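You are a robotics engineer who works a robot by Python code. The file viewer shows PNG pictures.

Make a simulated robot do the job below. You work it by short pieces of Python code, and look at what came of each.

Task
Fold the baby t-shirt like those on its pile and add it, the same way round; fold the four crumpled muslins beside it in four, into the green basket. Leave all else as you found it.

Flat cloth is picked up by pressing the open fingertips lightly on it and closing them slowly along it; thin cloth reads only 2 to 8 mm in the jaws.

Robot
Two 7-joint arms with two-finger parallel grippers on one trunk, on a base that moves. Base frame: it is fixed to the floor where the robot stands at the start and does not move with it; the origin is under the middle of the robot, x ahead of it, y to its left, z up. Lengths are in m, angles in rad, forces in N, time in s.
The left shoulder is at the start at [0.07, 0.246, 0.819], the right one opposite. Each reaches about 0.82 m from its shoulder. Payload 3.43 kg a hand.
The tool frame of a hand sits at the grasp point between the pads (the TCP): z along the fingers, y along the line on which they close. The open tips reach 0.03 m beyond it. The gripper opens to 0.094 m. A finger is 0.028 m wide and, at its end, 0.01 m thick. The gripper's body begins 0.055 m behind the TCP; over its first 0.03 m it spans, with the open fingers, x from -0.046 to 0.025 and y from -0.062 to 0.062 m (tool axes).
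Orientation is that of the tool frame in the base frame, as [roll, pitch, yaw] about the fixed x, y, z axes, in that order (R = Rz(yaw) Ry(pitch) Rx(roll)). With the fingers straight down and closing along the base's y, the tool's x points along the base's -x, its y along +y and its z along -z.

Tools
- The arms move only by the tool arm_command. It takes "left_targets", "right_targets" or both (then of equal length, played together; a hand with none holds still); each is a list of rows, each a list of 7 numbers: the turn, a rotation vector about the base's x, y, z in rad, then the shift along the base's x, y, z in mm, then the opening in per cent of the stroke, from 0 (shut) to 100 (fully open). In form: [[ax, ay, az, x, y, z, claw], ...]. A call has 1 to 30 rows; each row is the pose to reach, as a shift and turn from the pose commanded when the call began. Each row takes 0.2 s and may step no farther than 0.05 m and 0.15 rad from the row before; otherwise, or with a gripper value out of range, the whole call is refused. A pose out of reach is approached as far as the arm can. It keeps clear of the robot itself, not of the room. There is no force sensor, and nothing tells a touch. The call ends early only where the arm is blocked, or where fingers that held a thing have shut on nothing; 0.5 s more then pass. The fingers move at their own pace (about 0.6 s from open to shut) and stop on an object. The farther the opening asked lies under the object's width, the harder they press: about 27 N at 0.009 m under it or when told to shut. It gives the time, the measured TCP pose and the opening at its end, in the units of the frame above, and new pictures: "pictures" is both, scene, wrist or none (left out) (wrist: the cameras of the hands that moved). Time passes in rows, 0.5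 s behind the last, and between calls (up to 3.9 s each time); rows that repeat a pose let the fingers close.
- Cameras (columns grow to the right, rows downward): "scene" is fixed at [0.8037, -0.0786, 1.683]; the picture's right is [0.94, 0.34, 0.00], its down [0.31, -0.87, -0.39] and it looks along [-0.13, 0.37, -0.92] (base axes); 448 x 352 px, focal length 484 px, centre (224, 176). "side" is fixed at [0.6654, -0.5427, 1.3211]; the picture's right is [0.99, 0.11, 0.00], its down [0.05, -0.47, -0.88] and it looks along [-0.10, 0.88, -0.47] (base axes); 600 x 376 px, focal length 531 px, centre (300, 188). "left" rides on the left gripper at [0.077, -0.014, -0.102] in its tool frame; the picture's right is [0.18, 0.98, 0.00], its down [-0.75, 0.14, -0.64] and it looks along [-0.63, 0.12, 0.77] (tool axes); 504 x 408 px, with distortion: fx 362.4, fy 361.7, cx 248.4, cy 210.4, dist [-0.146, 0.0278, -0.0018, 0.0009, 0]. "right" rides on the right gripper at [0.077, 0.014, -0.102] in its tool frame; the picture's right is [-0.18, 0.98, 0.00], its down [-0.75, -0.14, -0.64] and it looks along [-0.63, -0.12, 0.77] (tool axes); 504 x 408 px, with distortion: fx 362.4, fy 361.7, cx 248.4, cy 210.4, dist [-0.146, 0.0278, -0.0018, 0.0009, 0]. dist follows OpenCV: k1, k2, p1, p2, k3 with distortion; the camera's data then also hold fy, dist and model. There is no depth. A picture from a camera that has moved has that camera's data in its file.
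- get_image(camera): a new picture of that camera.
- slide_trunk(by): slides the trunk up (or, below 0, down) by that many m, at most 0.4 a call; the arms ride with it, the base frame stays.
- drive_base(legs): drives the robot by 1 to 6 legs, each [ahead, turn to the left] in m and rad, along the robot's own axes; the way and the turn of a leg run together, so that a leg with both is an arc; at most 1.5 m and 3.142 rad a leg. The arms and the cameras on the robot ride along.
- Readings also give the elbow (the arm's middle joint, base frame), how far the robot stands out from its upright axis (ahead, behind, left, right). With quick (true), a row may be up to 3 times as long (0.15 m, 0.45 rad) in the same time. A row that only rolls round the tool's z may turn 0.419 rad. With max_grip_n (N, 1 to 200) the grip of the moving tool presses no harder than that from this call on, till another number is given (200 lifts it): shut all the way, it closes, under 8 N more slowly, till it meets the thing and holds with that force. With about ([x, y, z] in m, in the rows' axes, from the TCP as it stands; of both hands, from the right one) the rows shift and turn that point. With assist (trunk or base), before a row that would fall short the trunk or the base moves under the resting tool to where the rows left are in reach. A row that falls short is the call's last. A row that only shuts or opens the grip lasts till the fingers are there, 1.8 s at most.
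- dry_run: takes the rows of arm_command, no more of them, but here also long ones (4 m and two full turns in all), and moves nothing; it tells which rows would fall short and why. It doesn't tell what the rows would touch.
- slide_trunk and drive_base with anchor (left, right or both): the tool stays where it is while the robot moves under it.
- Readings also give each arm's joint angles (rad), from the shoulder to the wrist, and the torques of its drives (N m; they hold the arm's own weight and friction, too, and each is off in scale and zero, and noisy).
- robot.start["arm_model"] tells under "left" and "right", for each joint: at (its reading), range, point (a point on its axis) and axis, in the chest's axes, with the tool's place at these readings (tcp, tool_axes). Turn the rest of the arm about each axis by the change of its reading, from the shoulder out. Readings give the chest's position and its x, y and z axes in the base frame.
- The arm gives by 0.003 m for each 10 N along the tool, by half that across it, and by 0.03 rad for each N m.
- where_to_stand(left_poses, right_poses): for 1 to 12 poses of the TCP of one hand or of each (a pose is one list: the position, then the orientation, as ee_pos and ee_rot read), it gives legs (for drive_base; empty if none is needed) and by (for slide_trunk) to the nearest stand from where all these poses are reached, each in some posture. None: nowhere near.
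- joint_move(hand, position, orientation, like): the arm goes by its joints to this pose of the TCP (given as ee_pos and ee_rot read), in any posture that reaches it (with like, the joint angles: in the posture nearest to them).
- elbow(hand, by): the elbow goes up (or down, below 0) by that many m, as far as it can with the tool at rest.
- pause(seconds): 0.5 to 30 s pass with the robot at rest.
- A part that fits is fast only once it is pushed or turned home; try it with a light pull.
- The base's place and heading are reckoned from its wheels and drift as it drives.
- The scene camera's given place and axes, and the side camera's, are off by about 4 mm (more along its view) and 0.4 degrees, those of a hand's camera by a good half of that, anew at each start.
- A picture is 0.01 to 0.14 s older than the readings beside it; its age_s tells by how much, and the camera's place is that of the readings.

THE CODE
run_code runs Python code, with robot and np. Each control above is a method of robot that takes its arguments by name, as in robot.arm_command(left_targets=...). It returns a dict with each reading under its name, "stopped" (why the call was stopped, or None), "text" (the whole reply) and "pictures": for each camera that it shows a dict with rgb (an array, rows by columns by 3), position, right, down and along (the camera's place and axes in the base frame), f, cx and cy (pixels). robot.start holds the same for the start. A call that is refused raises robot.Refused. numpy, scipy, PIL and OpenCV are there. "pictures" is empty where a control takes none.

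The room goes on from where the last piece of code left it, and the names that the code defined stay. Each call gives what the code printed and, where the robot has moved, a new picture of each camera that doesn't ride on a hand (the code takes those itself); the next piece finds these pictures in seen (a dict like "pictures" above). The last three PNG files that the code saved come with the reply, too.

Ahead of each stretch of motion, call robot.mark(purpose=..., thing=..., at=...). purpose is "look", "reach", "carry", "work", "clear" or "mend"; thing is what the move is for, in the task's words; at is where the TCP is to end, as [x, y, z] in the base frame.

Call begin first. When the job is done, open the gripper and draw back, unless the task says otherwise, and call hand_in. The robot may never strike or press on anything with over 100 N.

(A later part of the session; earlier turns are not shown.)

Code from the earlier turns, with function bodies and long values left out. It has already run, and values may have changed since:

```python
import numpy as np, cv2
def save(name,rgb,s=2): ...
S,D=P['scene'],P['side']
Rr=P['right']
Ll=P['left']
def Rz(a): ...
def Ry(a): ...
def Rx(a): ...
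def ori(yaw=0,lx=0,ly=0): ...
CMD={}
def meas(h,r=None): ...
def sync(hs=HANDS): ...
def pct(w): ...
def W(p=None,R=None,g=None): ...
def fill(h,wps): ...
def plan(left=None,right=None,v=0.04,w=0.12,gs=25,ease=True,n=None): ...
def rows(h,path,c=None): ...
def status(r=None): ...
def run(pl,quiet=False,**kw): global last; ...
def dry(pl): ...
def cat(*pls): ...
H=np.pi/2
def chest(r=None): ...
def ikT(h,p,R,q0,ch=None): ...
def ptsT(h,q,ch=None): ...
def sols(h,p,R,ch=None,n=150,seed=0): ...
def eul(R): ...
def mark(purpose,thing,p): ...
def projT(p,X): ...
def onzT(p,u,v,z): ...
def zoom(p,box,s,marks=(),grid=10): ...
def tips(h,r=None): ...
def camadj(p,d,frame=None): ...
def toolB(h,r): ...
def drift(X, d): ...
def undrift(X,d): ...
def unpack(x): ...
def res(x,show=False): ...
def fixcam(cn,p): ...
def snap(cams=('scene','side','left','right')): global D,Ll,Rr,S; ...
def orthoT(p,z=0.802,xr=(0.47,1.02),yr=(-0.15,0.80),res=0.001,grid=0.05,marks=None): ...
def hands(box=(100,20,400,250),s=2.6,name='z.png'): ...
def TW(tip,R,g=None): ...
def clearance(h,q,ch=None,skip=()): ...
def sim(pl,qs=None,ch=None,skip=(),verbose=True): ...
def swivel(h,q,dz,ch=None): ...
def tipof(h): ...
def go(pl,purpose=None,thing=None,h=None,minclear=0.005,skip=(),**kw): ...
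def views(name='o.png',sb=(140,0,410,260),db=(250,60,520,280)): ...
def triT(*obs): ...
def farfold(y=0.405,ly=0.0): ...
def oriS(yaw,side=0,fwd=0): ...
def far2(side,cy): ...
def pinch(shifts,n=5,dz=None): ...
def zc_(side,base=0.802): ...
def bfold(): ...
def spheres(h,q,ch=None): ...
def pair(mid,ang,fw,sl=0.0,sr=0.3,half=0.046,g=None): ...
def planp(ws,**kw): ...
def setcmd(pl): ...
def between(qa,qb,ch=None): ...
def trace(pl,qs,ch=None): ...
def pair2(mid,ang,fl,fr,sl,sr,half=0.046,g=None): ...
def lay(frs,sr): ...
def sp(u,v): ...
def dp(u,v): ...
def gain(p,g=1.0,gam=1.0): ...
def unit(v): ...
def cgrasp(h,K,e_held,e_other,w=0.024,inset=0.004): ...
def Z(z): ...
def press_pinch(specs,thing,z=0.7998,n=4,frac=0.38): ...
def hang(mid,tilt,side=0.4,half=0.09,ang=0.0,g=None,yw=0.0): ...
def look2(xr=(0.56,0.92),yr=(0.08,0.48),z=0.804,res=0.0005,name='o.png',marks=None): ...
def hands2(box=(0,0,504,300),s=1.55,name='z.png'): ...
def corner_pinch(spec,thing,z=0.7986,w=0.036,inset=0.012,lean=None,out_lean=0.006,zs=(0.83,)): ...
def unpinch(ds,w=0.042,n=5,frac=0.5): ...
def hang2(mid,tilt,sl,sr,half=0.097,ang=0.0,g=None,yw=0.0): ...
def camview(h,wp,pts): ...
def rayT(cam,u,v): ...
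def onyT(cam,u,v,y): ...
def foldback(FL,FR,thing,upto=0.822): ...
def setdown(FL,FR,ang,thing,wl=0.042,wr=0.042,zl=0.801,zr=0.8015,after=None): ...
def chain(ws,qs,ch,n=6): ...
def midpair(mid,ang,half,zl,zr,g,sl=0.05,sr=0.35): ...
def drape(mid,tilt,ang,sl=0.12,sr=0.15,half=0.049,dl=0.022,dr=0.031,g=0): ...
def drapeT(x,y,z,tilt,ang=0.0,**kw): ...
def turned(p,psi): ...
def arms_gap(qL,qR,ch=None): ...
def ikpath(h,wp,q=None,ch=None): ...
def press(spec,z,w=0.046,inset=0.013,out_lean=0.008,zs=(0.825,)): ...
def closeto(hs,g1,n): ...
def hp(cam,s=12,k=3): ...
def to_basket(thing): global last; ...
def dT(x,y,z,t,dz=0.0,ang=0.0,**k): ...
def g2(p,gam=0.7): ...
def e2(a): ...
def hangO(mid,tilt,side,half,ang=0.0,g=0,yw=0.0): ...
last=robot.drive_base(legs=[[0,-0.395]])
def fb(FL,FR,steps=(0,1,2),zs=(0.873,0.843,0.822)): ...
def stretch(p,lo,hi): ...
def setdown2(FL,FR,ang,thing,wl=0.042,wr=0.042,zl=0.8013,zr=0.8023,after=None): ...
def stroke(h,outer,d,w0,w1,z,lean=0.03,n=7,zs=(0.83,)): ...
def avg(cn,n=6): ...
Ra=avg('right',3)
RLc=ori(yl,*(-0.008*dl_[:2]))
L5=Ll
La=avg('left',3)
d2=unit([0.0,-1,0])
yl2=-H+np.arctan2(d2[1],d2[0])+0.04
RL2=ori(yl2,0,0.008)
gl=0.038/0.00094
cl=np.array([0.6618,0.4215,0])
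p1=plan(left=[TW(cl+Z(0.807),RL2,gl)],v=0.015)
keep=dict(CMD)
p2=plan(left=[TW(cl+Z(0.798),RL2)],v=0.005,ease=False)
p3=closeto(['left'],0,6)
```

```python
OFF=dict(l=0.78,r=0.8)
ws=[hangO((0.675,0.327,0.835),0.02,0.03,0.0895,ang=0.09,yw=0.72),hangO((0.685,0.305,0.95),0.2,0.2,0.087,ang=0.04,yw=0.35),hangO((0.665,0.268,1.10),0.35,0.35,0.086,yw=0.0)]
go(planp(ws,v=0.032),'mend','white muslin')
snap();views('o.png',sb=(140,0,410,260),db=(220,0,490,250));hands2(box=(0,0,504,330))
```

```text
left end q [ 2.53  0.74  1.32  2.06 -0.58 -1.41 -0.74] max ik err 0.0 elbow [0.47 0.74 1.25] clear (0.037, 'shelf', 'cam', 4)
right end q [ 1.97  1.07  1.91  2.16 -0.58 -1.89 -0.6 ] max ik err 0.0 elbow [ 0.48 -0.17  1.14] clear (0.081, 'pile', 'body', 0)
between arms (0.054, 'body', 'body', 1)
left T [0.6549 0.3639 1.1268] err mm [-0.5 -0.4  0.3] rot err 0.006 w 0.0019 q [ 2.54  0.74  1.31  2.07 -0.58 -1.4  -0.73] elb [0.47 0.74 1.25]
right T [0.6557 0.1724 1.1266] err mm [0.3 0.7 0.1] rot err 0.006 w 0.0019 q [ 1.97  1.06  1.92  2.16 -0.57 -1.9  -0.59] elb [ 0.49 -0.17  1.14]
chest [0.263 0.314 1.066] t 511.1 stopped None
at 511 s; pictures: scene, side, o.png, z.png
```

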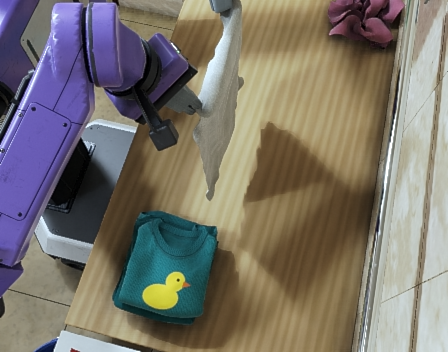

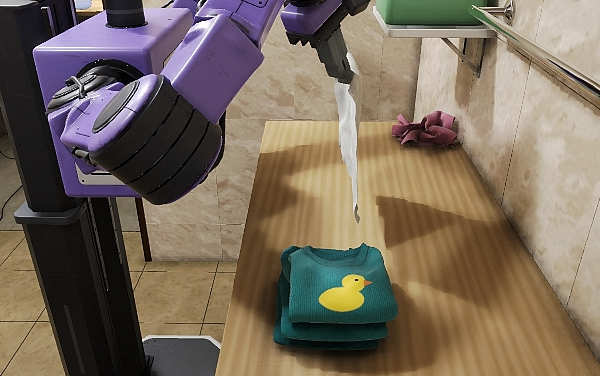

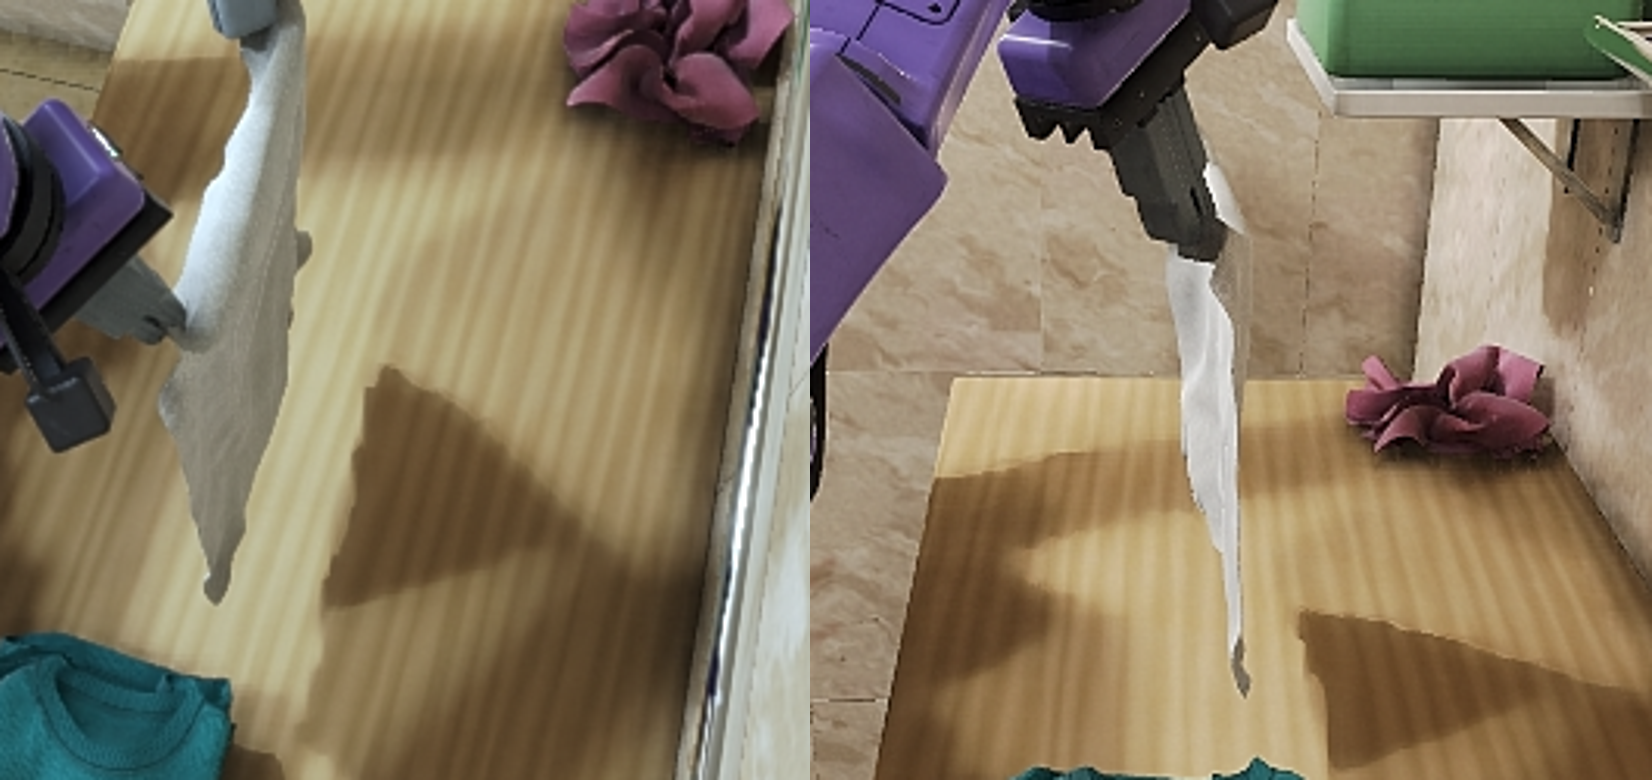

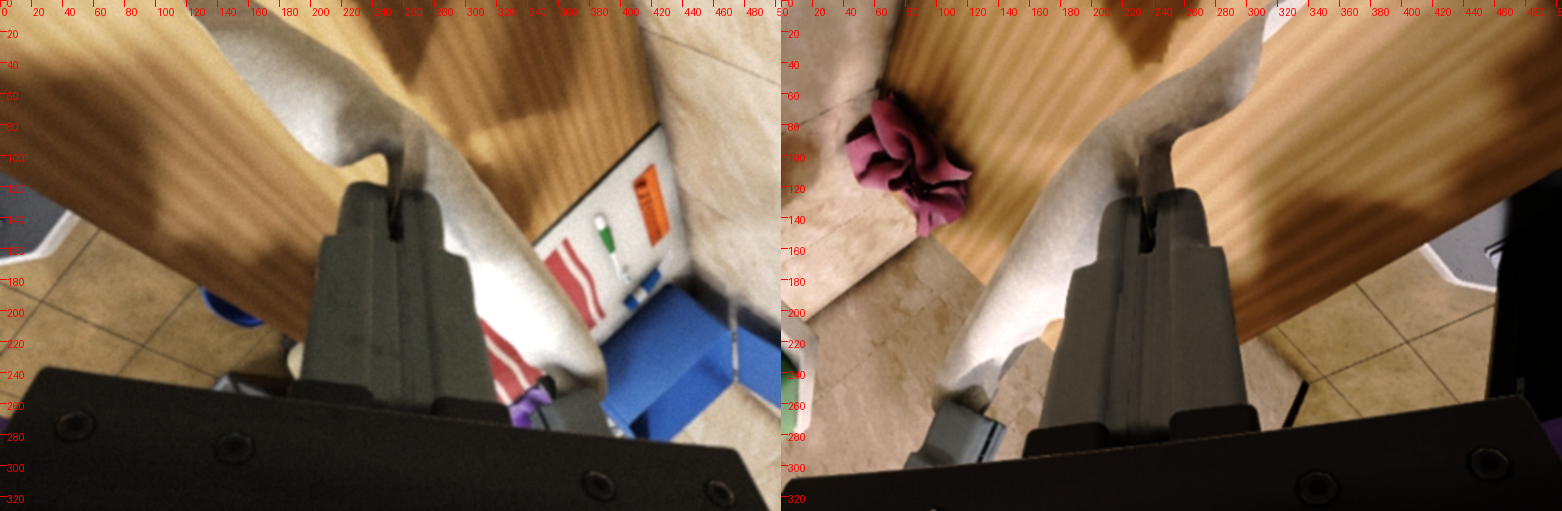

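```python
Sa=avg('scene',6);Da=avg('side',6)
print(triT((Sa,212,201),(Da,359,223)))
save('o.png',np.hstack([orthoT(gain(Sa,1.3,1.2),0.8,(0.66,1.0),(0.02,0.44),0.0005,0.02),orthoT(gain(Da,1.3,1.2),0.8,(0.66,1.0),(0.02,0.44),0.0005,0.02)]),1)
save('z.png',np.hstack([zoom(gain(Sa,1.2,1.2),(190,40,290,210),5,grid=10),zoom(gain(Da,1,1),(320,60,420,230),5,grid=10)]),1)
```

```text
(array([0.7025, 0.1276, 0.8712]), [0.0014, 0.0014])
at 514 s; pictures: o.png, z.png
```

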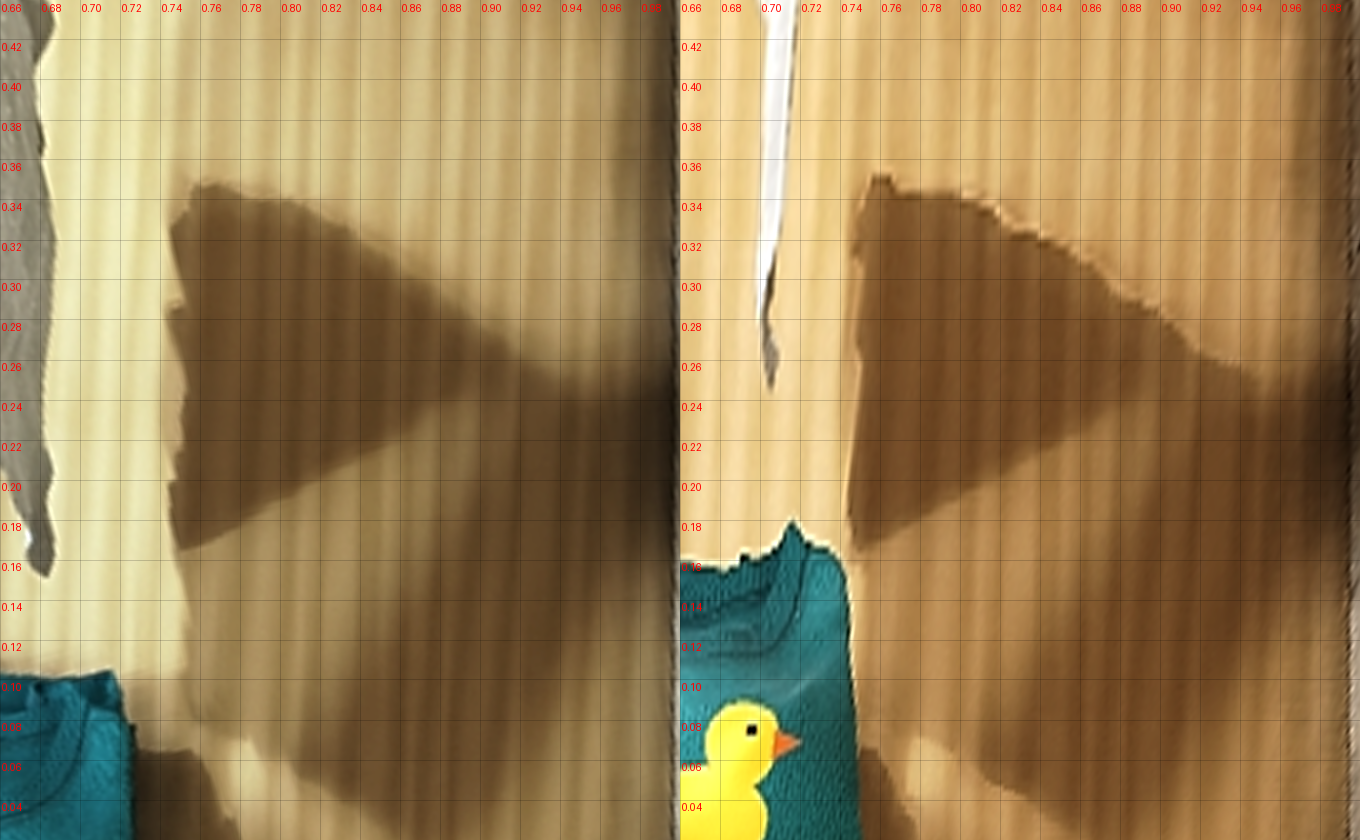

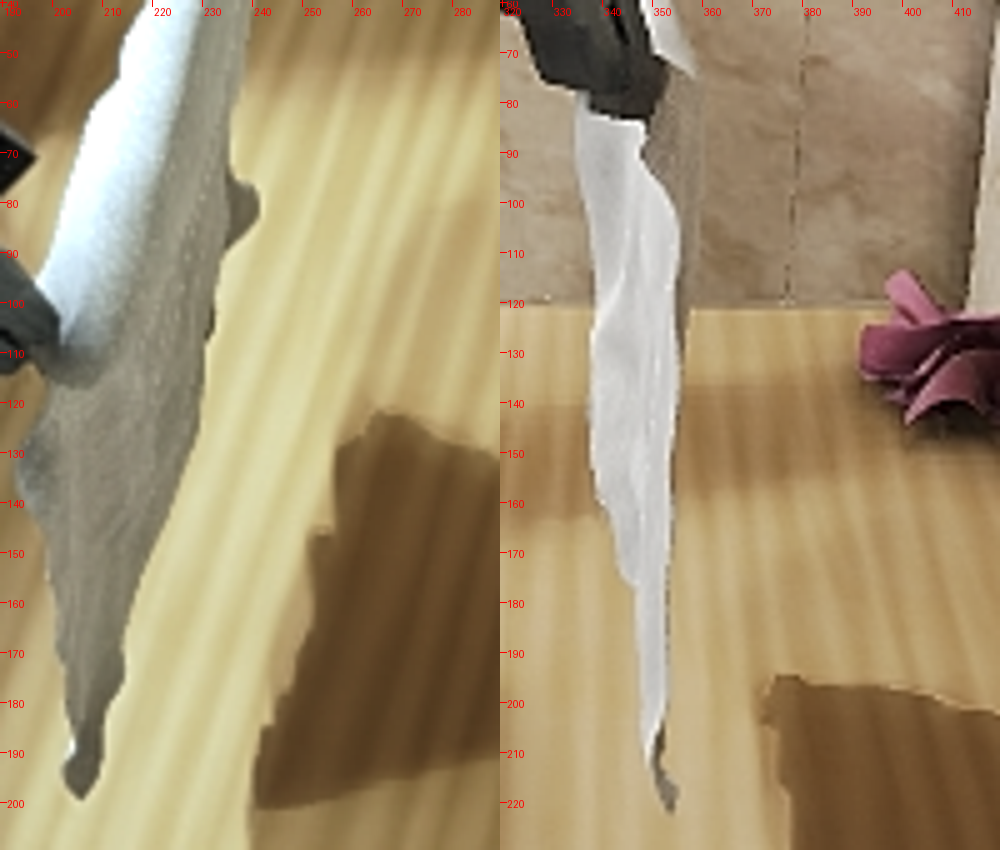

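```python
print(triT((Sa,205.5,199),(Da,353.5,222)))
ym=0.266
def hangY(mid,tilt,side,half,yl,yr,ang=0.0): return hang(mid,tilt,side,half,ang,0,yl)[0],hang(mid,tilt,side,half,ang,0,yr)[1]
ws=[hangY((0.635,ym,1.062),0.33,0.35,0.086,0.75,0.78),hangY((0.70,ym,1.03),0.4,0.33,0.087,0.65,0.75),hangY((0.775,ym,0.975),0.48,0.27,0.088,0.6,0.75),hangY((0.85,ym,0.895),0.55,0.18,0.088,0.7,0.85)]
pl=planp(ws,v=0.026);sim(pl);
```

```text
(array([0.6921, 0.127 , 0.8738]), [0.0001, 0.0001])
left end q [ 2.12  0.43  0.99  1.78 -1.41 -0.96 -0.66] max ik err 0.0 elbow [0.57 0.66 1.19] clear (0.011, 'shelf', 'cam', 9)
right end q [ 1.49  0.88  1.71  1.92 -1.57 -1.45 -0.96] max ik err 0.0 elbow [ 0.54 -0.13  1.05] clear (0.063, 'pile', 'body', 13)
between arms (0.083, 'body', 'body', 13)
at 514 s; pictures: none, as the robot has not moved
```

```python
ym=0.272
ws=[hangY((0.632,ym,1.032),0.33,0.3,0.086,0.75,0.78),hangY((0.70,ym,1.005),0.38,0.22,0.087,0.7,0.75),hangY((0.775,ym,0.955),0.45,0.12,0.088,0.7,0.78),hangY((0.842,ym,0.885),0.52,0.1,0.088,0.8,0.88)]
pl=planp(ws,v=0.026);w,_=sim(pl)
if w>0.015:
    go(pl,'work','white muslin')
    snap();views('o.png',sb=(140,0,410,260),db=(250,60,520,280));hands2(box=(0,0,504,330));look2(name='l.png')
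```

```text
left end q [ 2.12  0.4   0.98  1.78 -1.37 -1.05 -0.7 ] max ik err 0.0 elbow [0.57 0.65 1.2 ] clear (0.026, 'shelf', 'cam', 10)
right end q [ 1.51  0.82  1.67  1.92 -1.56 -1.56 -0.88] max ik err 0.0 elbow [ 0.55 -0.12  1.05] clear (0.065, 'pile', 'body', 14)
between arms (0.064, 'body', 'body', 14)
left end q [ 2.12  0.4   0.98  1.78 -1.37 -1.05 -0.7 ] max ik err 0.0 elbow [0.57 0.65 1.2 ] clear (0.026, 'shelf', 'cam', 10)
right end q [ 1.51  0.82  1.67  1.92 -1.56 -1.56 -0.88] max ik err 0.0 elbow [ 0.55 -0.12  1.05] clear (0.065, 'pile', 'body', 14)
between arms (0.064, 'body', 'body', 14)
left T [0.8269 0.3628 0.9107] err mm [-0.3 -0.2 -0.2] rot err 0.003 w 0.0019 q [ 2.11  0.4   1.    1.78 -1.37 -1.06 -0.7 ] elb [0.57 0.65 1.19]
right T [0.8272 0.1816 0.9109] err mm [ 0.1  0.6 -0. ] rot err 0.004 w 0.0019 q [ 1.5   0.82  1.68  1.91 -1.55 -1.57 -0.87] elb [ 0.56 -0.12  1.05]
chest [0.263 0.314 1.064] t 517.7 stopped None
at 518 s; pictures: scene, side, o.png, z.png, l.png
```

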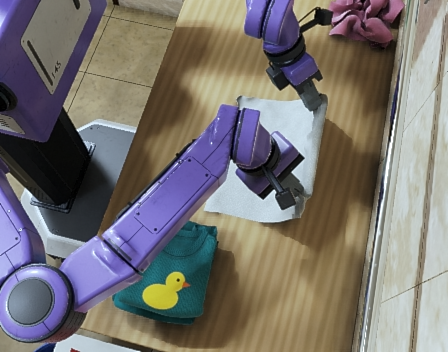

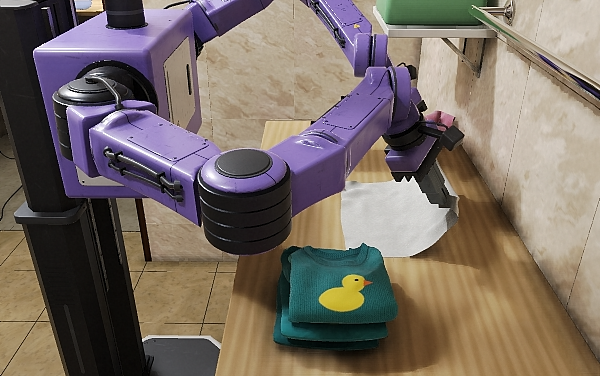

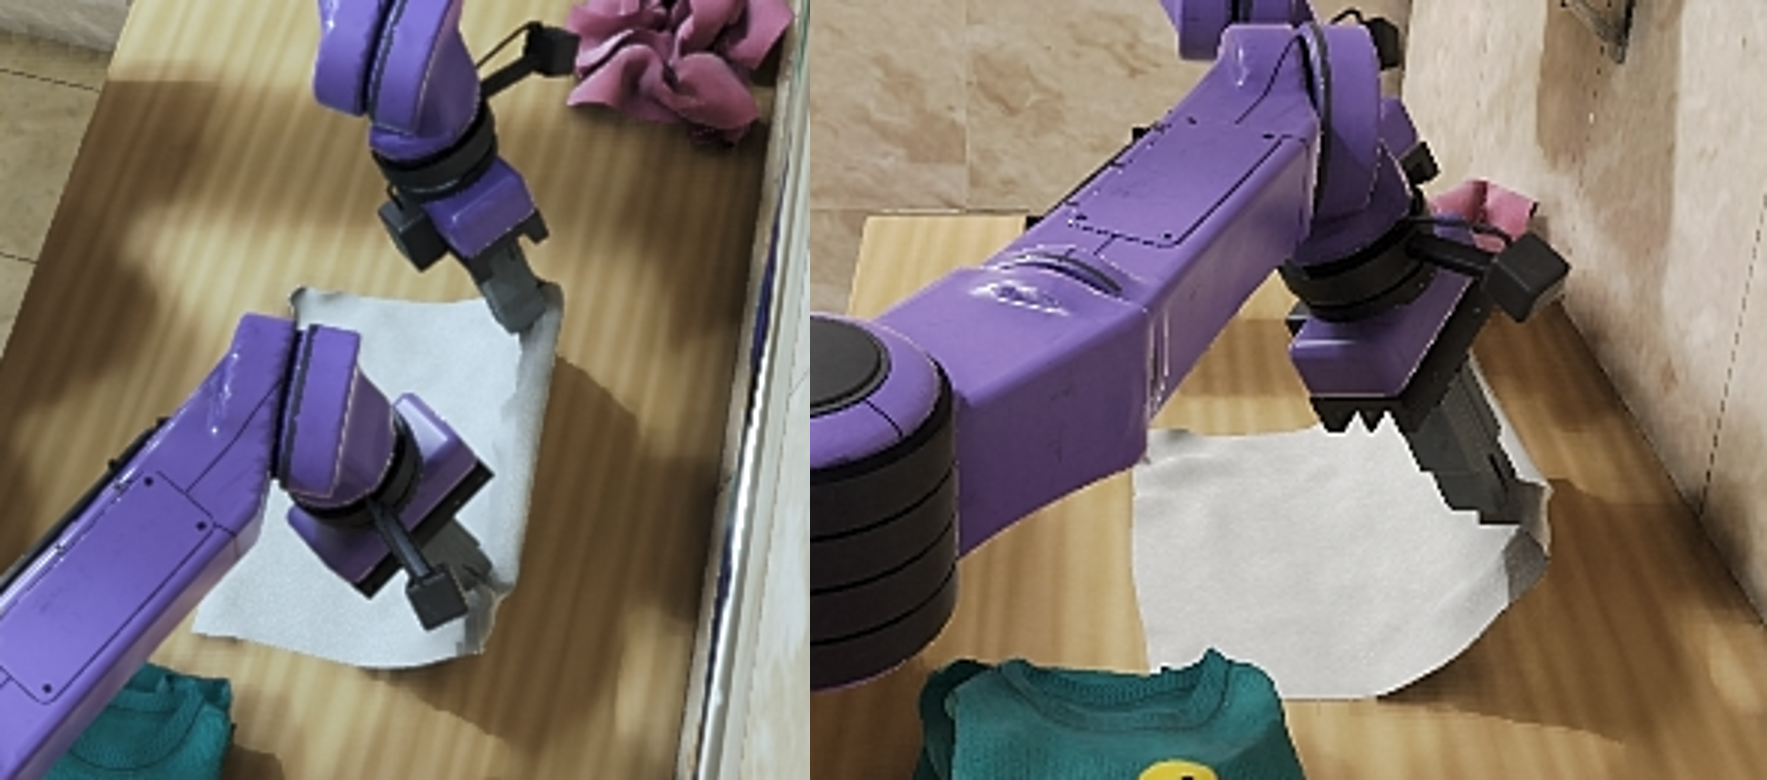

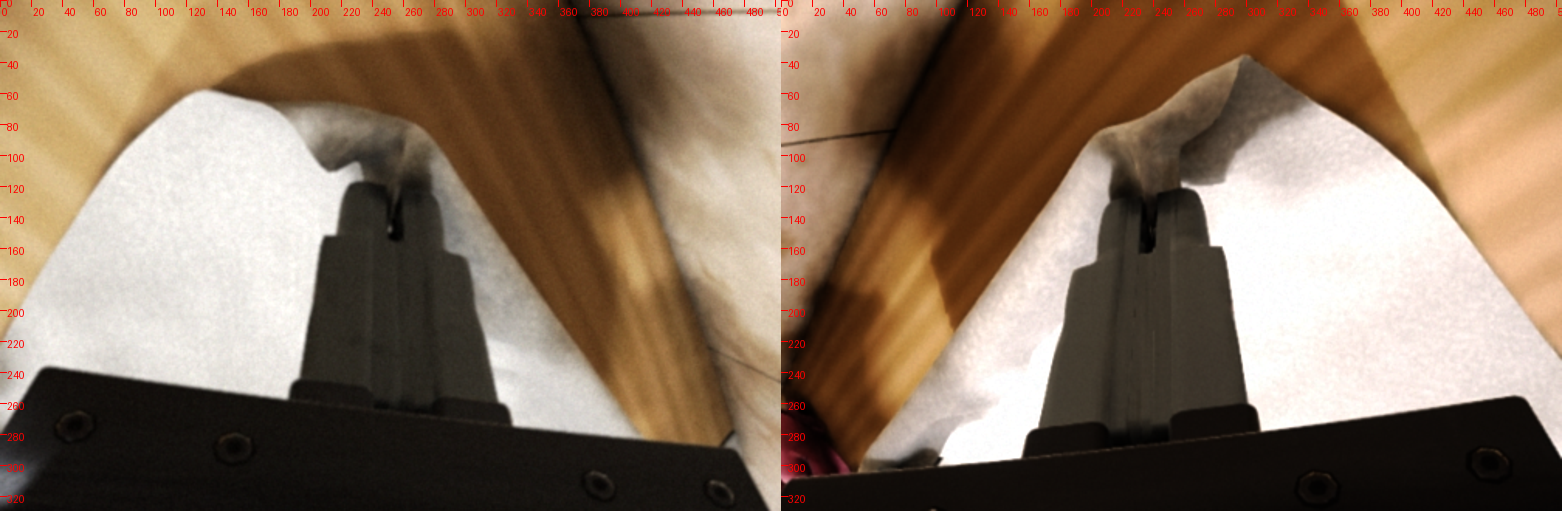

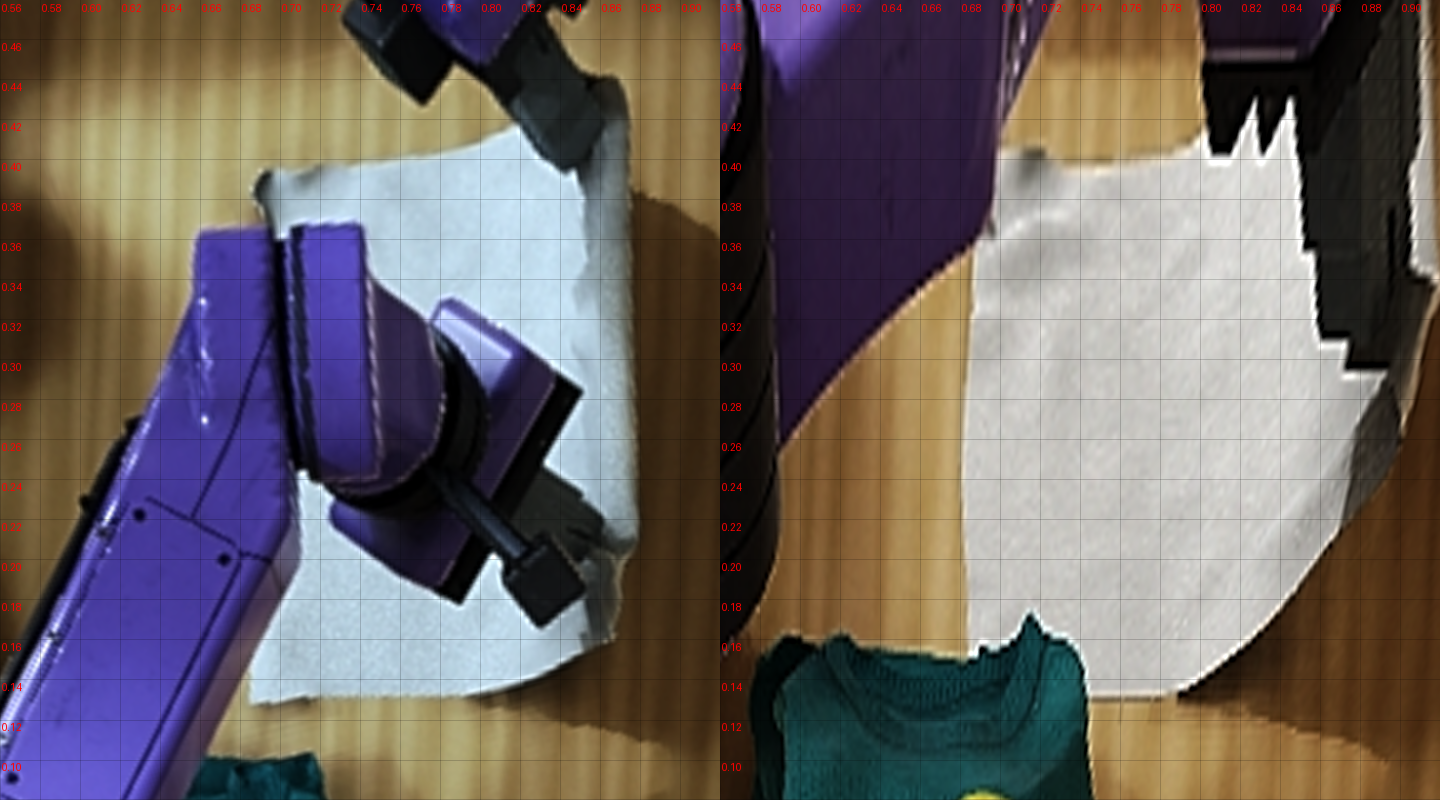

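```python
ymf=0.2655
ws=[hangY((0.79,0.269,0.866),0.36,0.06,0.088,1.0,1.05),hangY((0.746,0.267,0.84),0.15,0.03,0.088,1.25,1.3),hangY((0.716,ymf,0.821),0.0,0.02,0.088,1.45,1.5),hangY((0.705,ymf,0.812),0.0,0.02,0.088,1.52,1.58,ang=-0.015)]
pl=planp(ws,v=0.02);go(pl,'work','white muslin')
snap();hands2(box=(0,0,504,330));look2(xr=(0.62,0.92),yr=(0.08,0.46),name='l.png')
save('o.png',np.hstack([orthoT(hp(Ll),0.806,(0.66,0.86),(0.26,0.44),0.00025,0.02),orthoT(hp(Rr),0.806,(0.66,0.86),(0.1,0.28),0.00025,0.02)]),1)
```

```text
left end q [ 1.94  0.39  1.09  1.83 -0.91 -1.37 -1.43] max ik err 0.0 elbow [0.59 0.65 1.15] clear (0.05, 'shelf', 'fore', 0)
right end q [ 1.46  0.84  1.6   2.02 -1.06 -1.86 -1.36] max ik err 0.0 elbow [ 0.55 -0.13  1.04] clear (0.021, 'pile', 'body', 8)
between arms (0.044, 'body', 'body', 5)
left T [0.7058 0.3538 0.842 ] err mm [-0.6 -0.3  0. ] rot err 0.003 w 0.0019 q [ 1.94  0.4   1.09  1.84 -0.92 -1.37 -1.43] elb [0.59 0.65 1.15]
right T [0.7038 0.1773 0.8416] err mm [ 0.2  0.4 -0.4] rot err 0.005 w 0.0019 q [ 1.46  0.84  1.59  2.01 -1.06 -1.86 -1.36] elb [ 0.55 -0.12  1.04]
chest [0.263 0.314 1.065] t 520.2 stopped None
at 520 s; pictures: scene, side, z.png, l.png, o.png
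```

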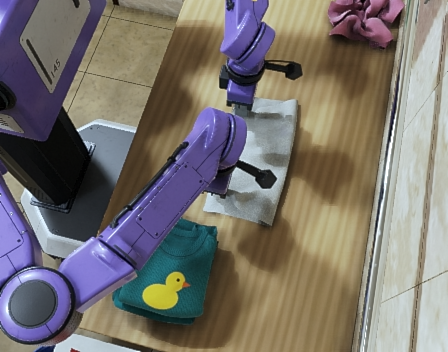

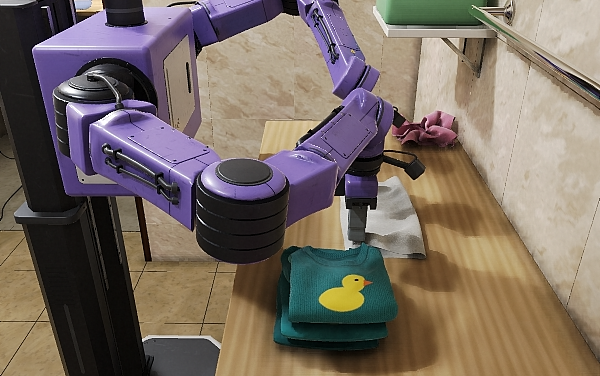

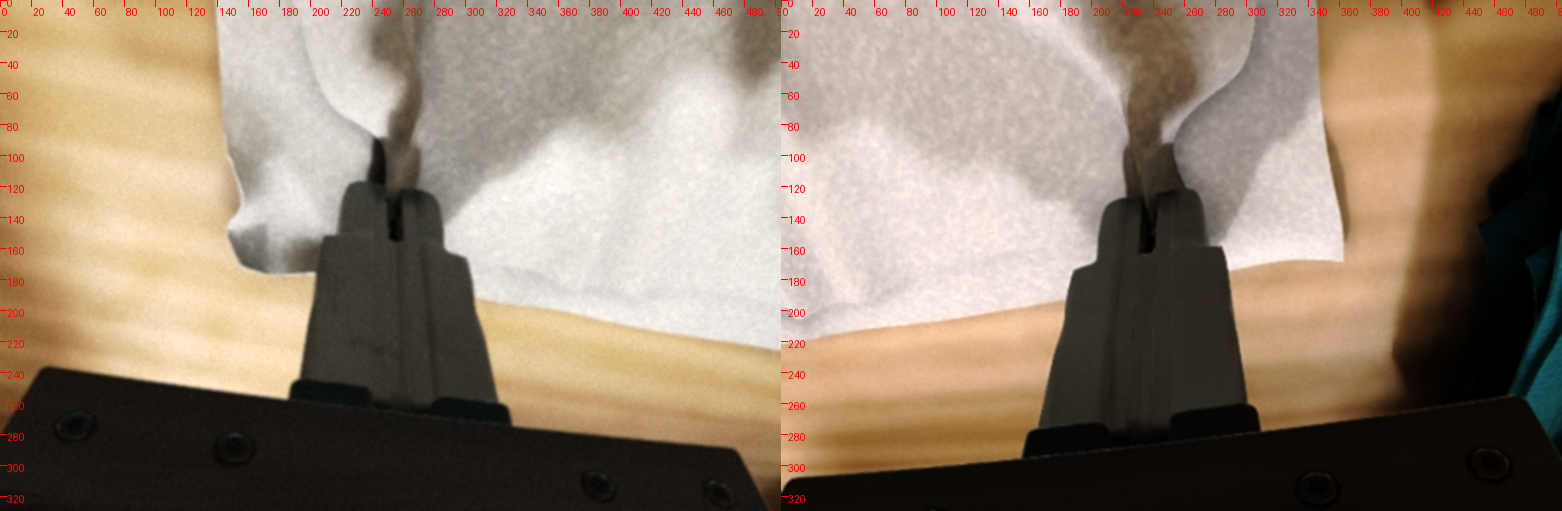

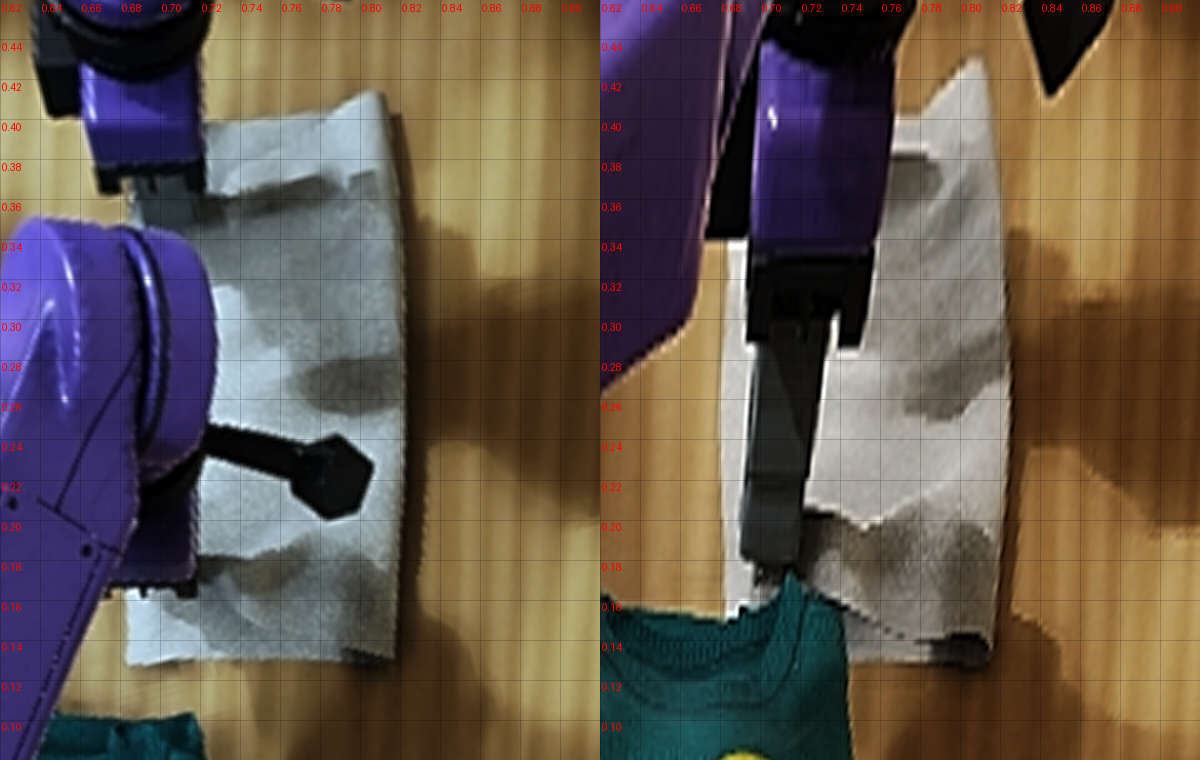

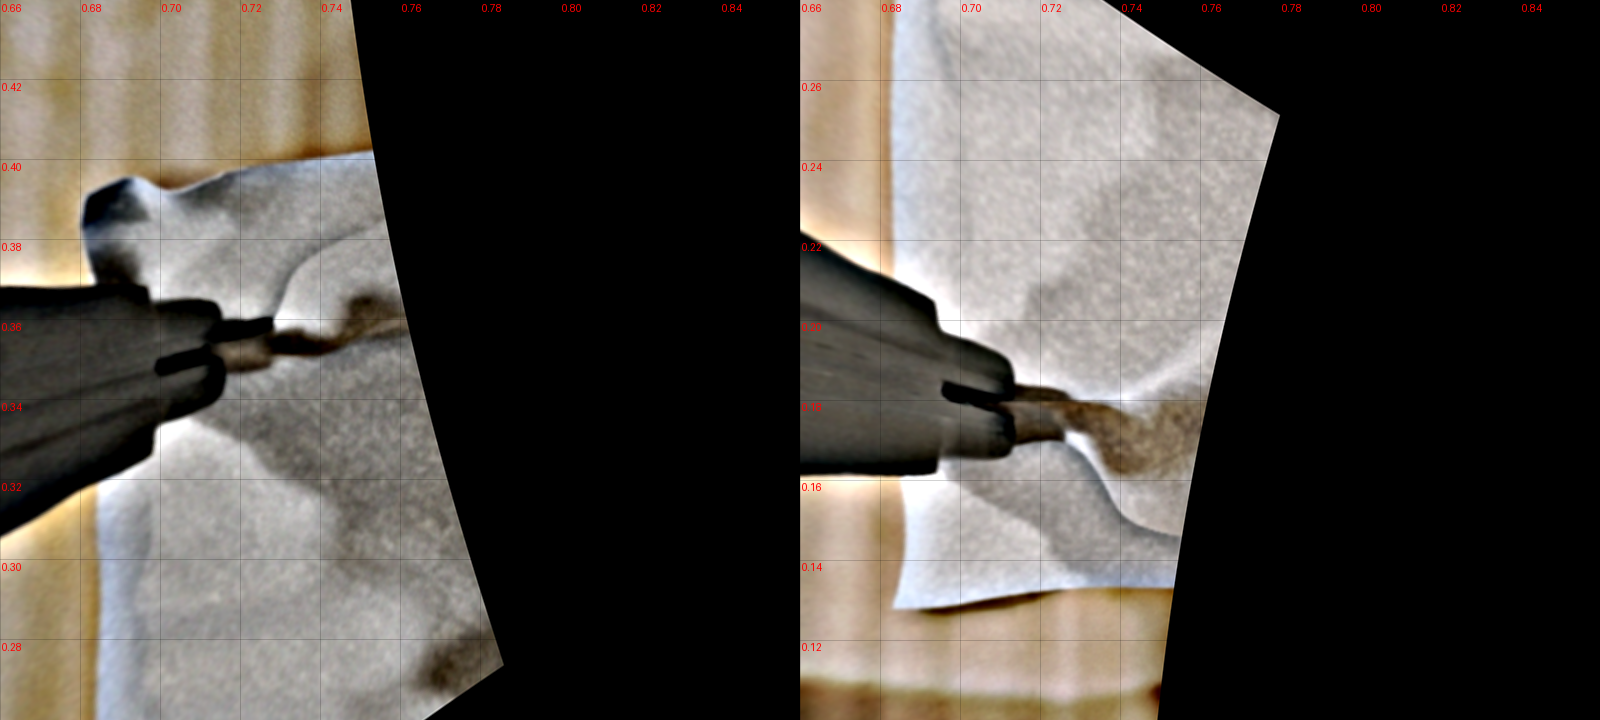

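```python
OFF=dict(l=0.79,r=0.80)
FL=(0.7055,0.352);FR=(0.704,0.180)
aft=([TW((0.73,0.375,0.875),ori(-H-0.85,0.08,-0.05),50)],[TW((0.71,0.185,0.875),ori(H+0.9,0.08,0.05),50)])
setdown2(FL,FR,-0.01,'white muslin',wl=0.042,wr=0.042,zl=0.8013,zr=0.8016,after=aft)
snap();hands2(box=(0,0,504,330));look2(xr=(0.62,0.92),yr=(0.08,0.46),name='l.png')
La=avg('left',3);Ra=avg('right',3)
save('o.png',np.hstack([orthoT(hp(La),0.804,(0.66,0.86),(0.24,0.44),0.00025,0.02),orthoT(hp(Ra),0.804,(0.66,0.86),(0.1,0.3),0.00025,0.02)]),1)
```

```text
left end q [ 2.17  0.45  1.01  1.87 -0.79 -1.32 -0.86] max ik err 0.0002 elbow [0.56 0.67 1.21] clear (0.057, 'shelf', 'cam', 14)
right end q [ 1.66  0.86  1.56  2.06 -0.97 -1.84 -0.68] max ik err 0.0002 elbow [ 0.55 -0.13  1.08] clear (0.003, 'pile', 'body', 6)
between arms (0.042, 'body', 'body', 0)
Traceback (most recent call last):
  File "code218", line 4, in <module>
    setdown2(FL,FR,-0.01,'white muslin',wl=0.042,wr=0.042,zl=0.8013,zr=0.8016,after=aft)
    ~~~~~~~~^^^^^^^^^^^^^^^^^^^^^^^^^^^^^^^^^^^^^^^^^^^^^^^^^^^^^^^^^^^^^^^^^^^^^^^^^^^^
  File "code200", line 13, in setdown2
    go(cat(p1,p2,p3),'work',thing)
    ~~^^^^^^^^^^^^^^^^^^^^^^^^^^^^
  File "code26", line 7, in go
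    raise RuntimeError('NOT RUN: %s clear %s'%(d['text'],w_))
RuntimeError: NOT RUN: every row is in reach clear 0.003
at 520 s; pictures: scene, side
```

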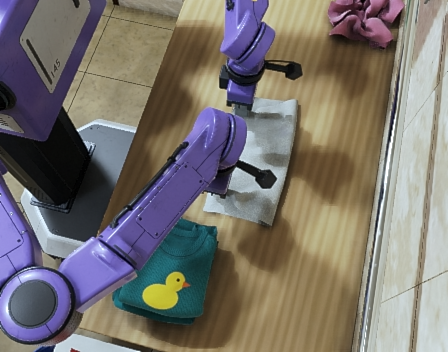

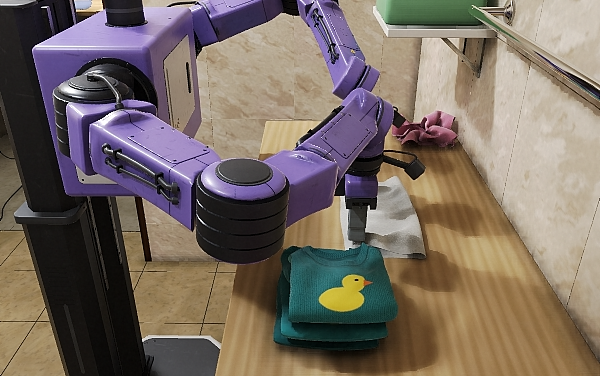

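```python
_go=go
def go_(pl,purpose=None,thing=None,**k):
    k['skip']=tuple(k.get('skip',()))+('pile',);return _go(pl,purpose,thing,**k)
go=go_
try: setdown2(FL,FR,-0.01,'white muslin',wl=0.042,wr=0.042,zl=0.8013,zr=0.8016,after=aft)
finally: go=_go
snap();hands2(box=(0,0,504,330));look2(xr=(0.62,0.92),yr=(0.08,0.46),name='l.png')
La=avg('left',3);Ra=avg('right',3)
save('o.png',np.hstack([orthoT(hp(La),0.804,(0.66,0.86),(0.24,0.44),0.00025,0.02),orthoT(hp(Ra),0.804,(0.66,0.86),(0.1,0.3),0.00025,0.02)]),1)
```

```text
left end q [ 2.17  0.45  1.01  1.87 -0.79 -1.32 -0.86] max ik err 0.0002 elbow [0.56 0.67 1.21] clear (0.057, 'shelf', 'cam', 14)
right end q [ 1.66  0.86  1.56  2.06 -0.97 -1.84 -0.68] max ik err 0.0002 elbow [ 0.55 -0.13  1.08] clear (0.084, 'table', 'body', 1)
between arms (0.042, 'body', 'body', 0)
left T [0.7279 0.3765 0.9056] err mm [0.3 0.  0.7] rot err 0.005 w 0.0477 q [ 2.17  0.45  1.01  1.87 -0.8  -1.32 -0.86] elb [0.56 0.67 1.2 ]
right T [0.7076 0.1836 0.9049] err mm [0.  0.1 0. ] rot err 0.004 w 0.048 q [ 1.67  0.86  1.55  2.06 -0.96 -1.84 -0.67] elb [ 0.55 -0.13  1.08]
chest [0.263 0.314 1.064] t 523.9 stopped None
at 524 s; pictures: scene, side, z.png, l.png, o.png
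```

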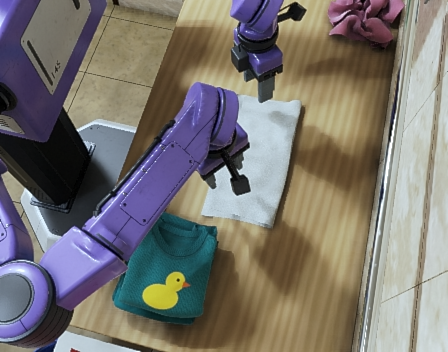

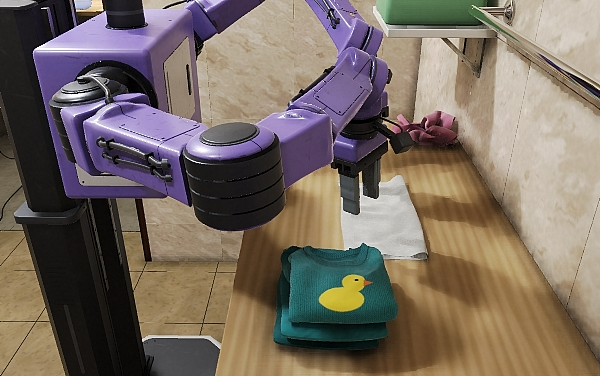

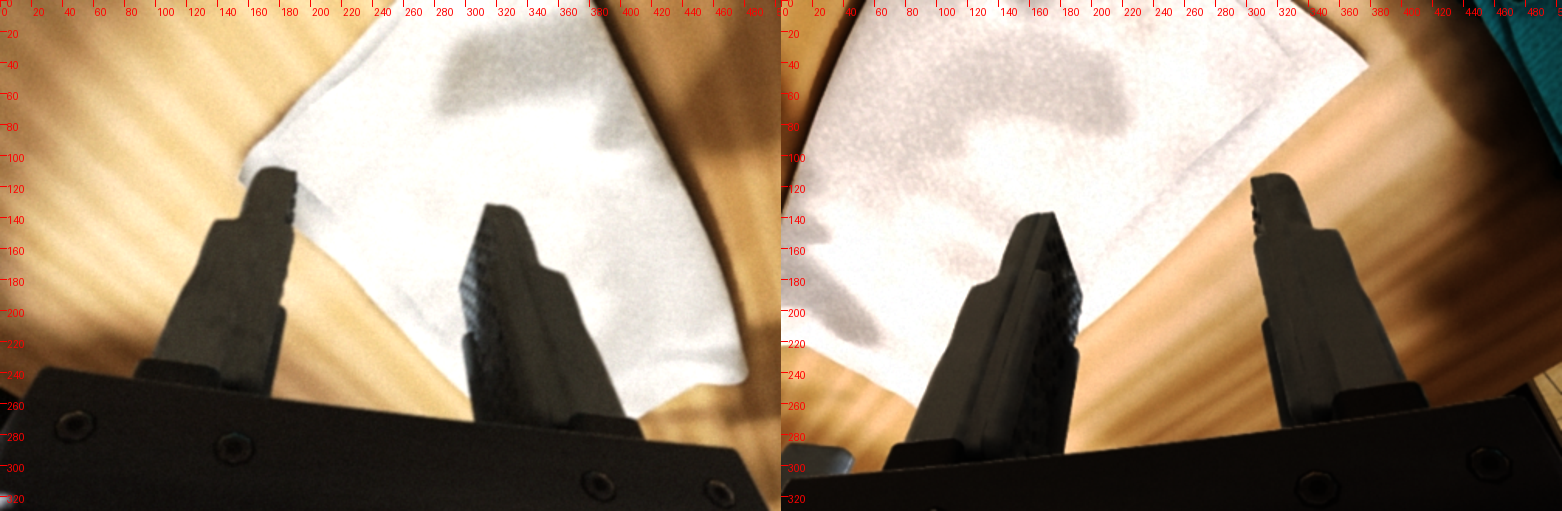

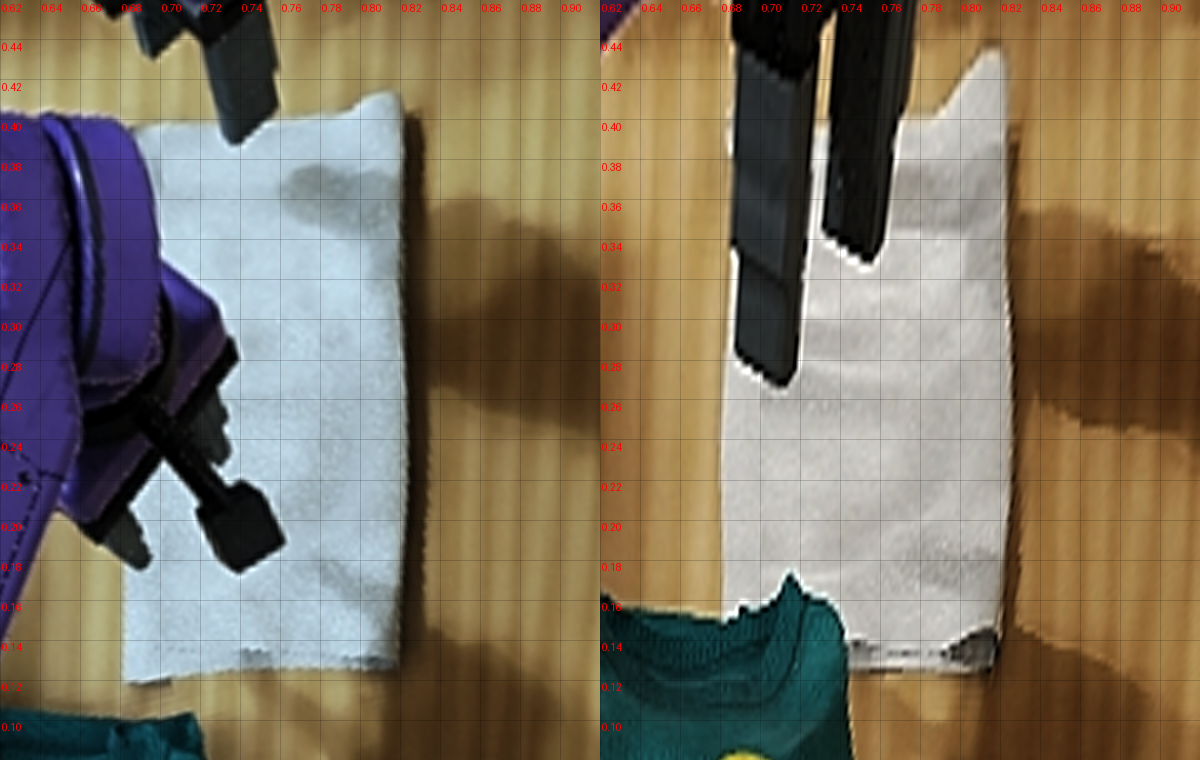

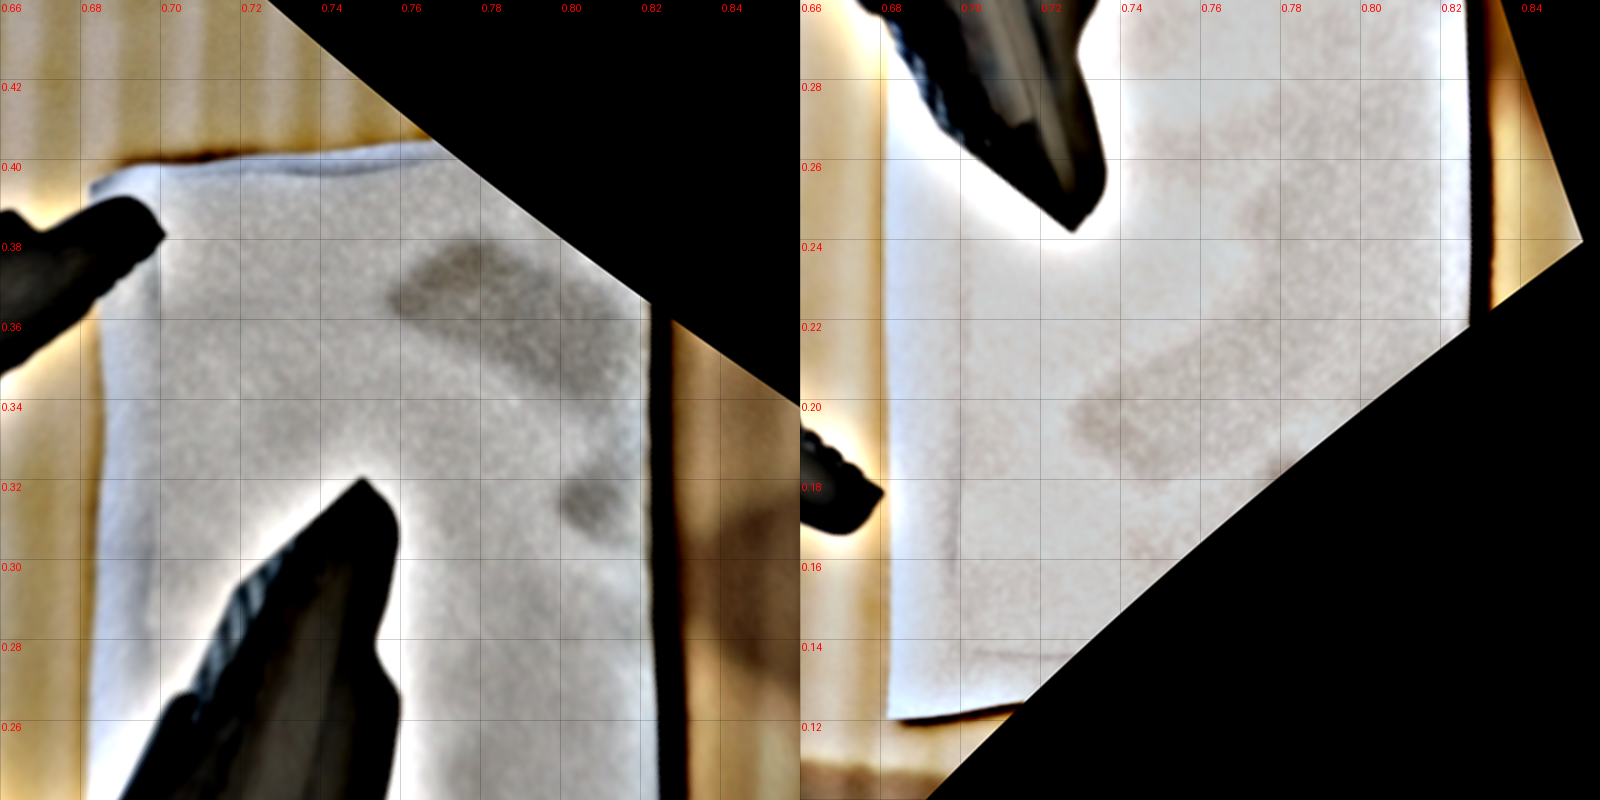

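```python
mid=(0.7572,0.264);half=0.057;ang0=-H;g=0.05/0.00094
def approach_mid(mid,half,ang0,g,zl=0.8003,zr=0.8010):
    a1=midpair((mid[0]-0.01,mid[1]+0.005),ang0+0.55,half+0.03,0.868,0.868,g,sl=0.08,sr=0.2)
    a2=midpair(mid,ang0,half+0.003,0.835,0.835,g,sl=0.08,sr=0.15)
    a3=midpair(mid,ang0,half,0.812,0.812,g,sl=0.08,sr=0.14)
    p1=planp([a1,a2,a3],v=0.025)
    keep=dict(CMD);setcmd(p1)
    p2=planp([midpair(mid,ang0,half,zl,zr,g,sl=0.08,sr=0.14)],v=0.005,ease=False);CMD.update(keep)
    return p1,p2
p1,p2=approach_mid(mid,half,ang0,g);print(len(p1['left']));sim(cat(p1,p2));
```

```text
25
left end q [ 1.7  -0.08  1.18  0.94 -0.66 -1.65 -1.72] max ik err 0.0002 elbow [0.62 0.51 1.09] clear (0.012, 'shelf', 'fore', 12)
right end q [ 1.84  0.51  1.18  2.   -1.18 -1.45  1.9 ] max ik err 0.0002 elbow [ 0.6  -0.05  1.12] clear (0.074, 'pile', 'body', 0)
between arms (0.024, 'box', 'box', 27)
at 524 s; pictures: none, as the robot has not moved
```

```python
def approach_mid(mid,half,ang0,g,zl=0.8003,zr=0.8010,a1=None):
    m=np.array([mid[0],mid[1],0])
    a1=a1 or (TW(m+[0.02,0.055,0.86],ori(-H-1.2,0.08,0),g),TW(m+[-0.085,-0.06,0.865],ori(1.0,0.15,0.1),g))
    a2=midpair(mid,ang0,half+0.003,0.835,0.835,g,sl=0.08,sr=0.15)
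    a3=midpair(mid,ang0,half,0.812,0.812,g,sl=0.08,sr=0.14)
    p1=planp([a1,a2,a3],v=0.025,w=0.13)
    keep=dict(CMD);setcmd(p1)
    p2=planp([midpair(mid,ang0,half,zl,zr,g,sl=0.08,sr=0.14)],v=0.005,ease=False);CMD.update(keep)
    return p1,p2
p1,p2=approach_mid(mid,half,ang0,g);print(len(p1['left']));w,_=sim(cat(p1,p2))
```

```text
23
left end q [ 1.7  -0.08  1.19  0.94 -0.66 -1.66 -1.71] max ik err 0.0002 elbow [0.62 0.51 1.09] clear (0.041, 'shelf', 'fore', 16)
right end q [ 1.84  0.51  1.18  2.   -1.19 -1.46  1.9 ] max ik err 0.0002 elbow [ 0.6  -0.05  1.12] clear (0.074, 'pile', 'body', 0)
between arms (0.024, 'box', 'box', 25)
at 524 s; pictures: none, as the robot has not moved
```

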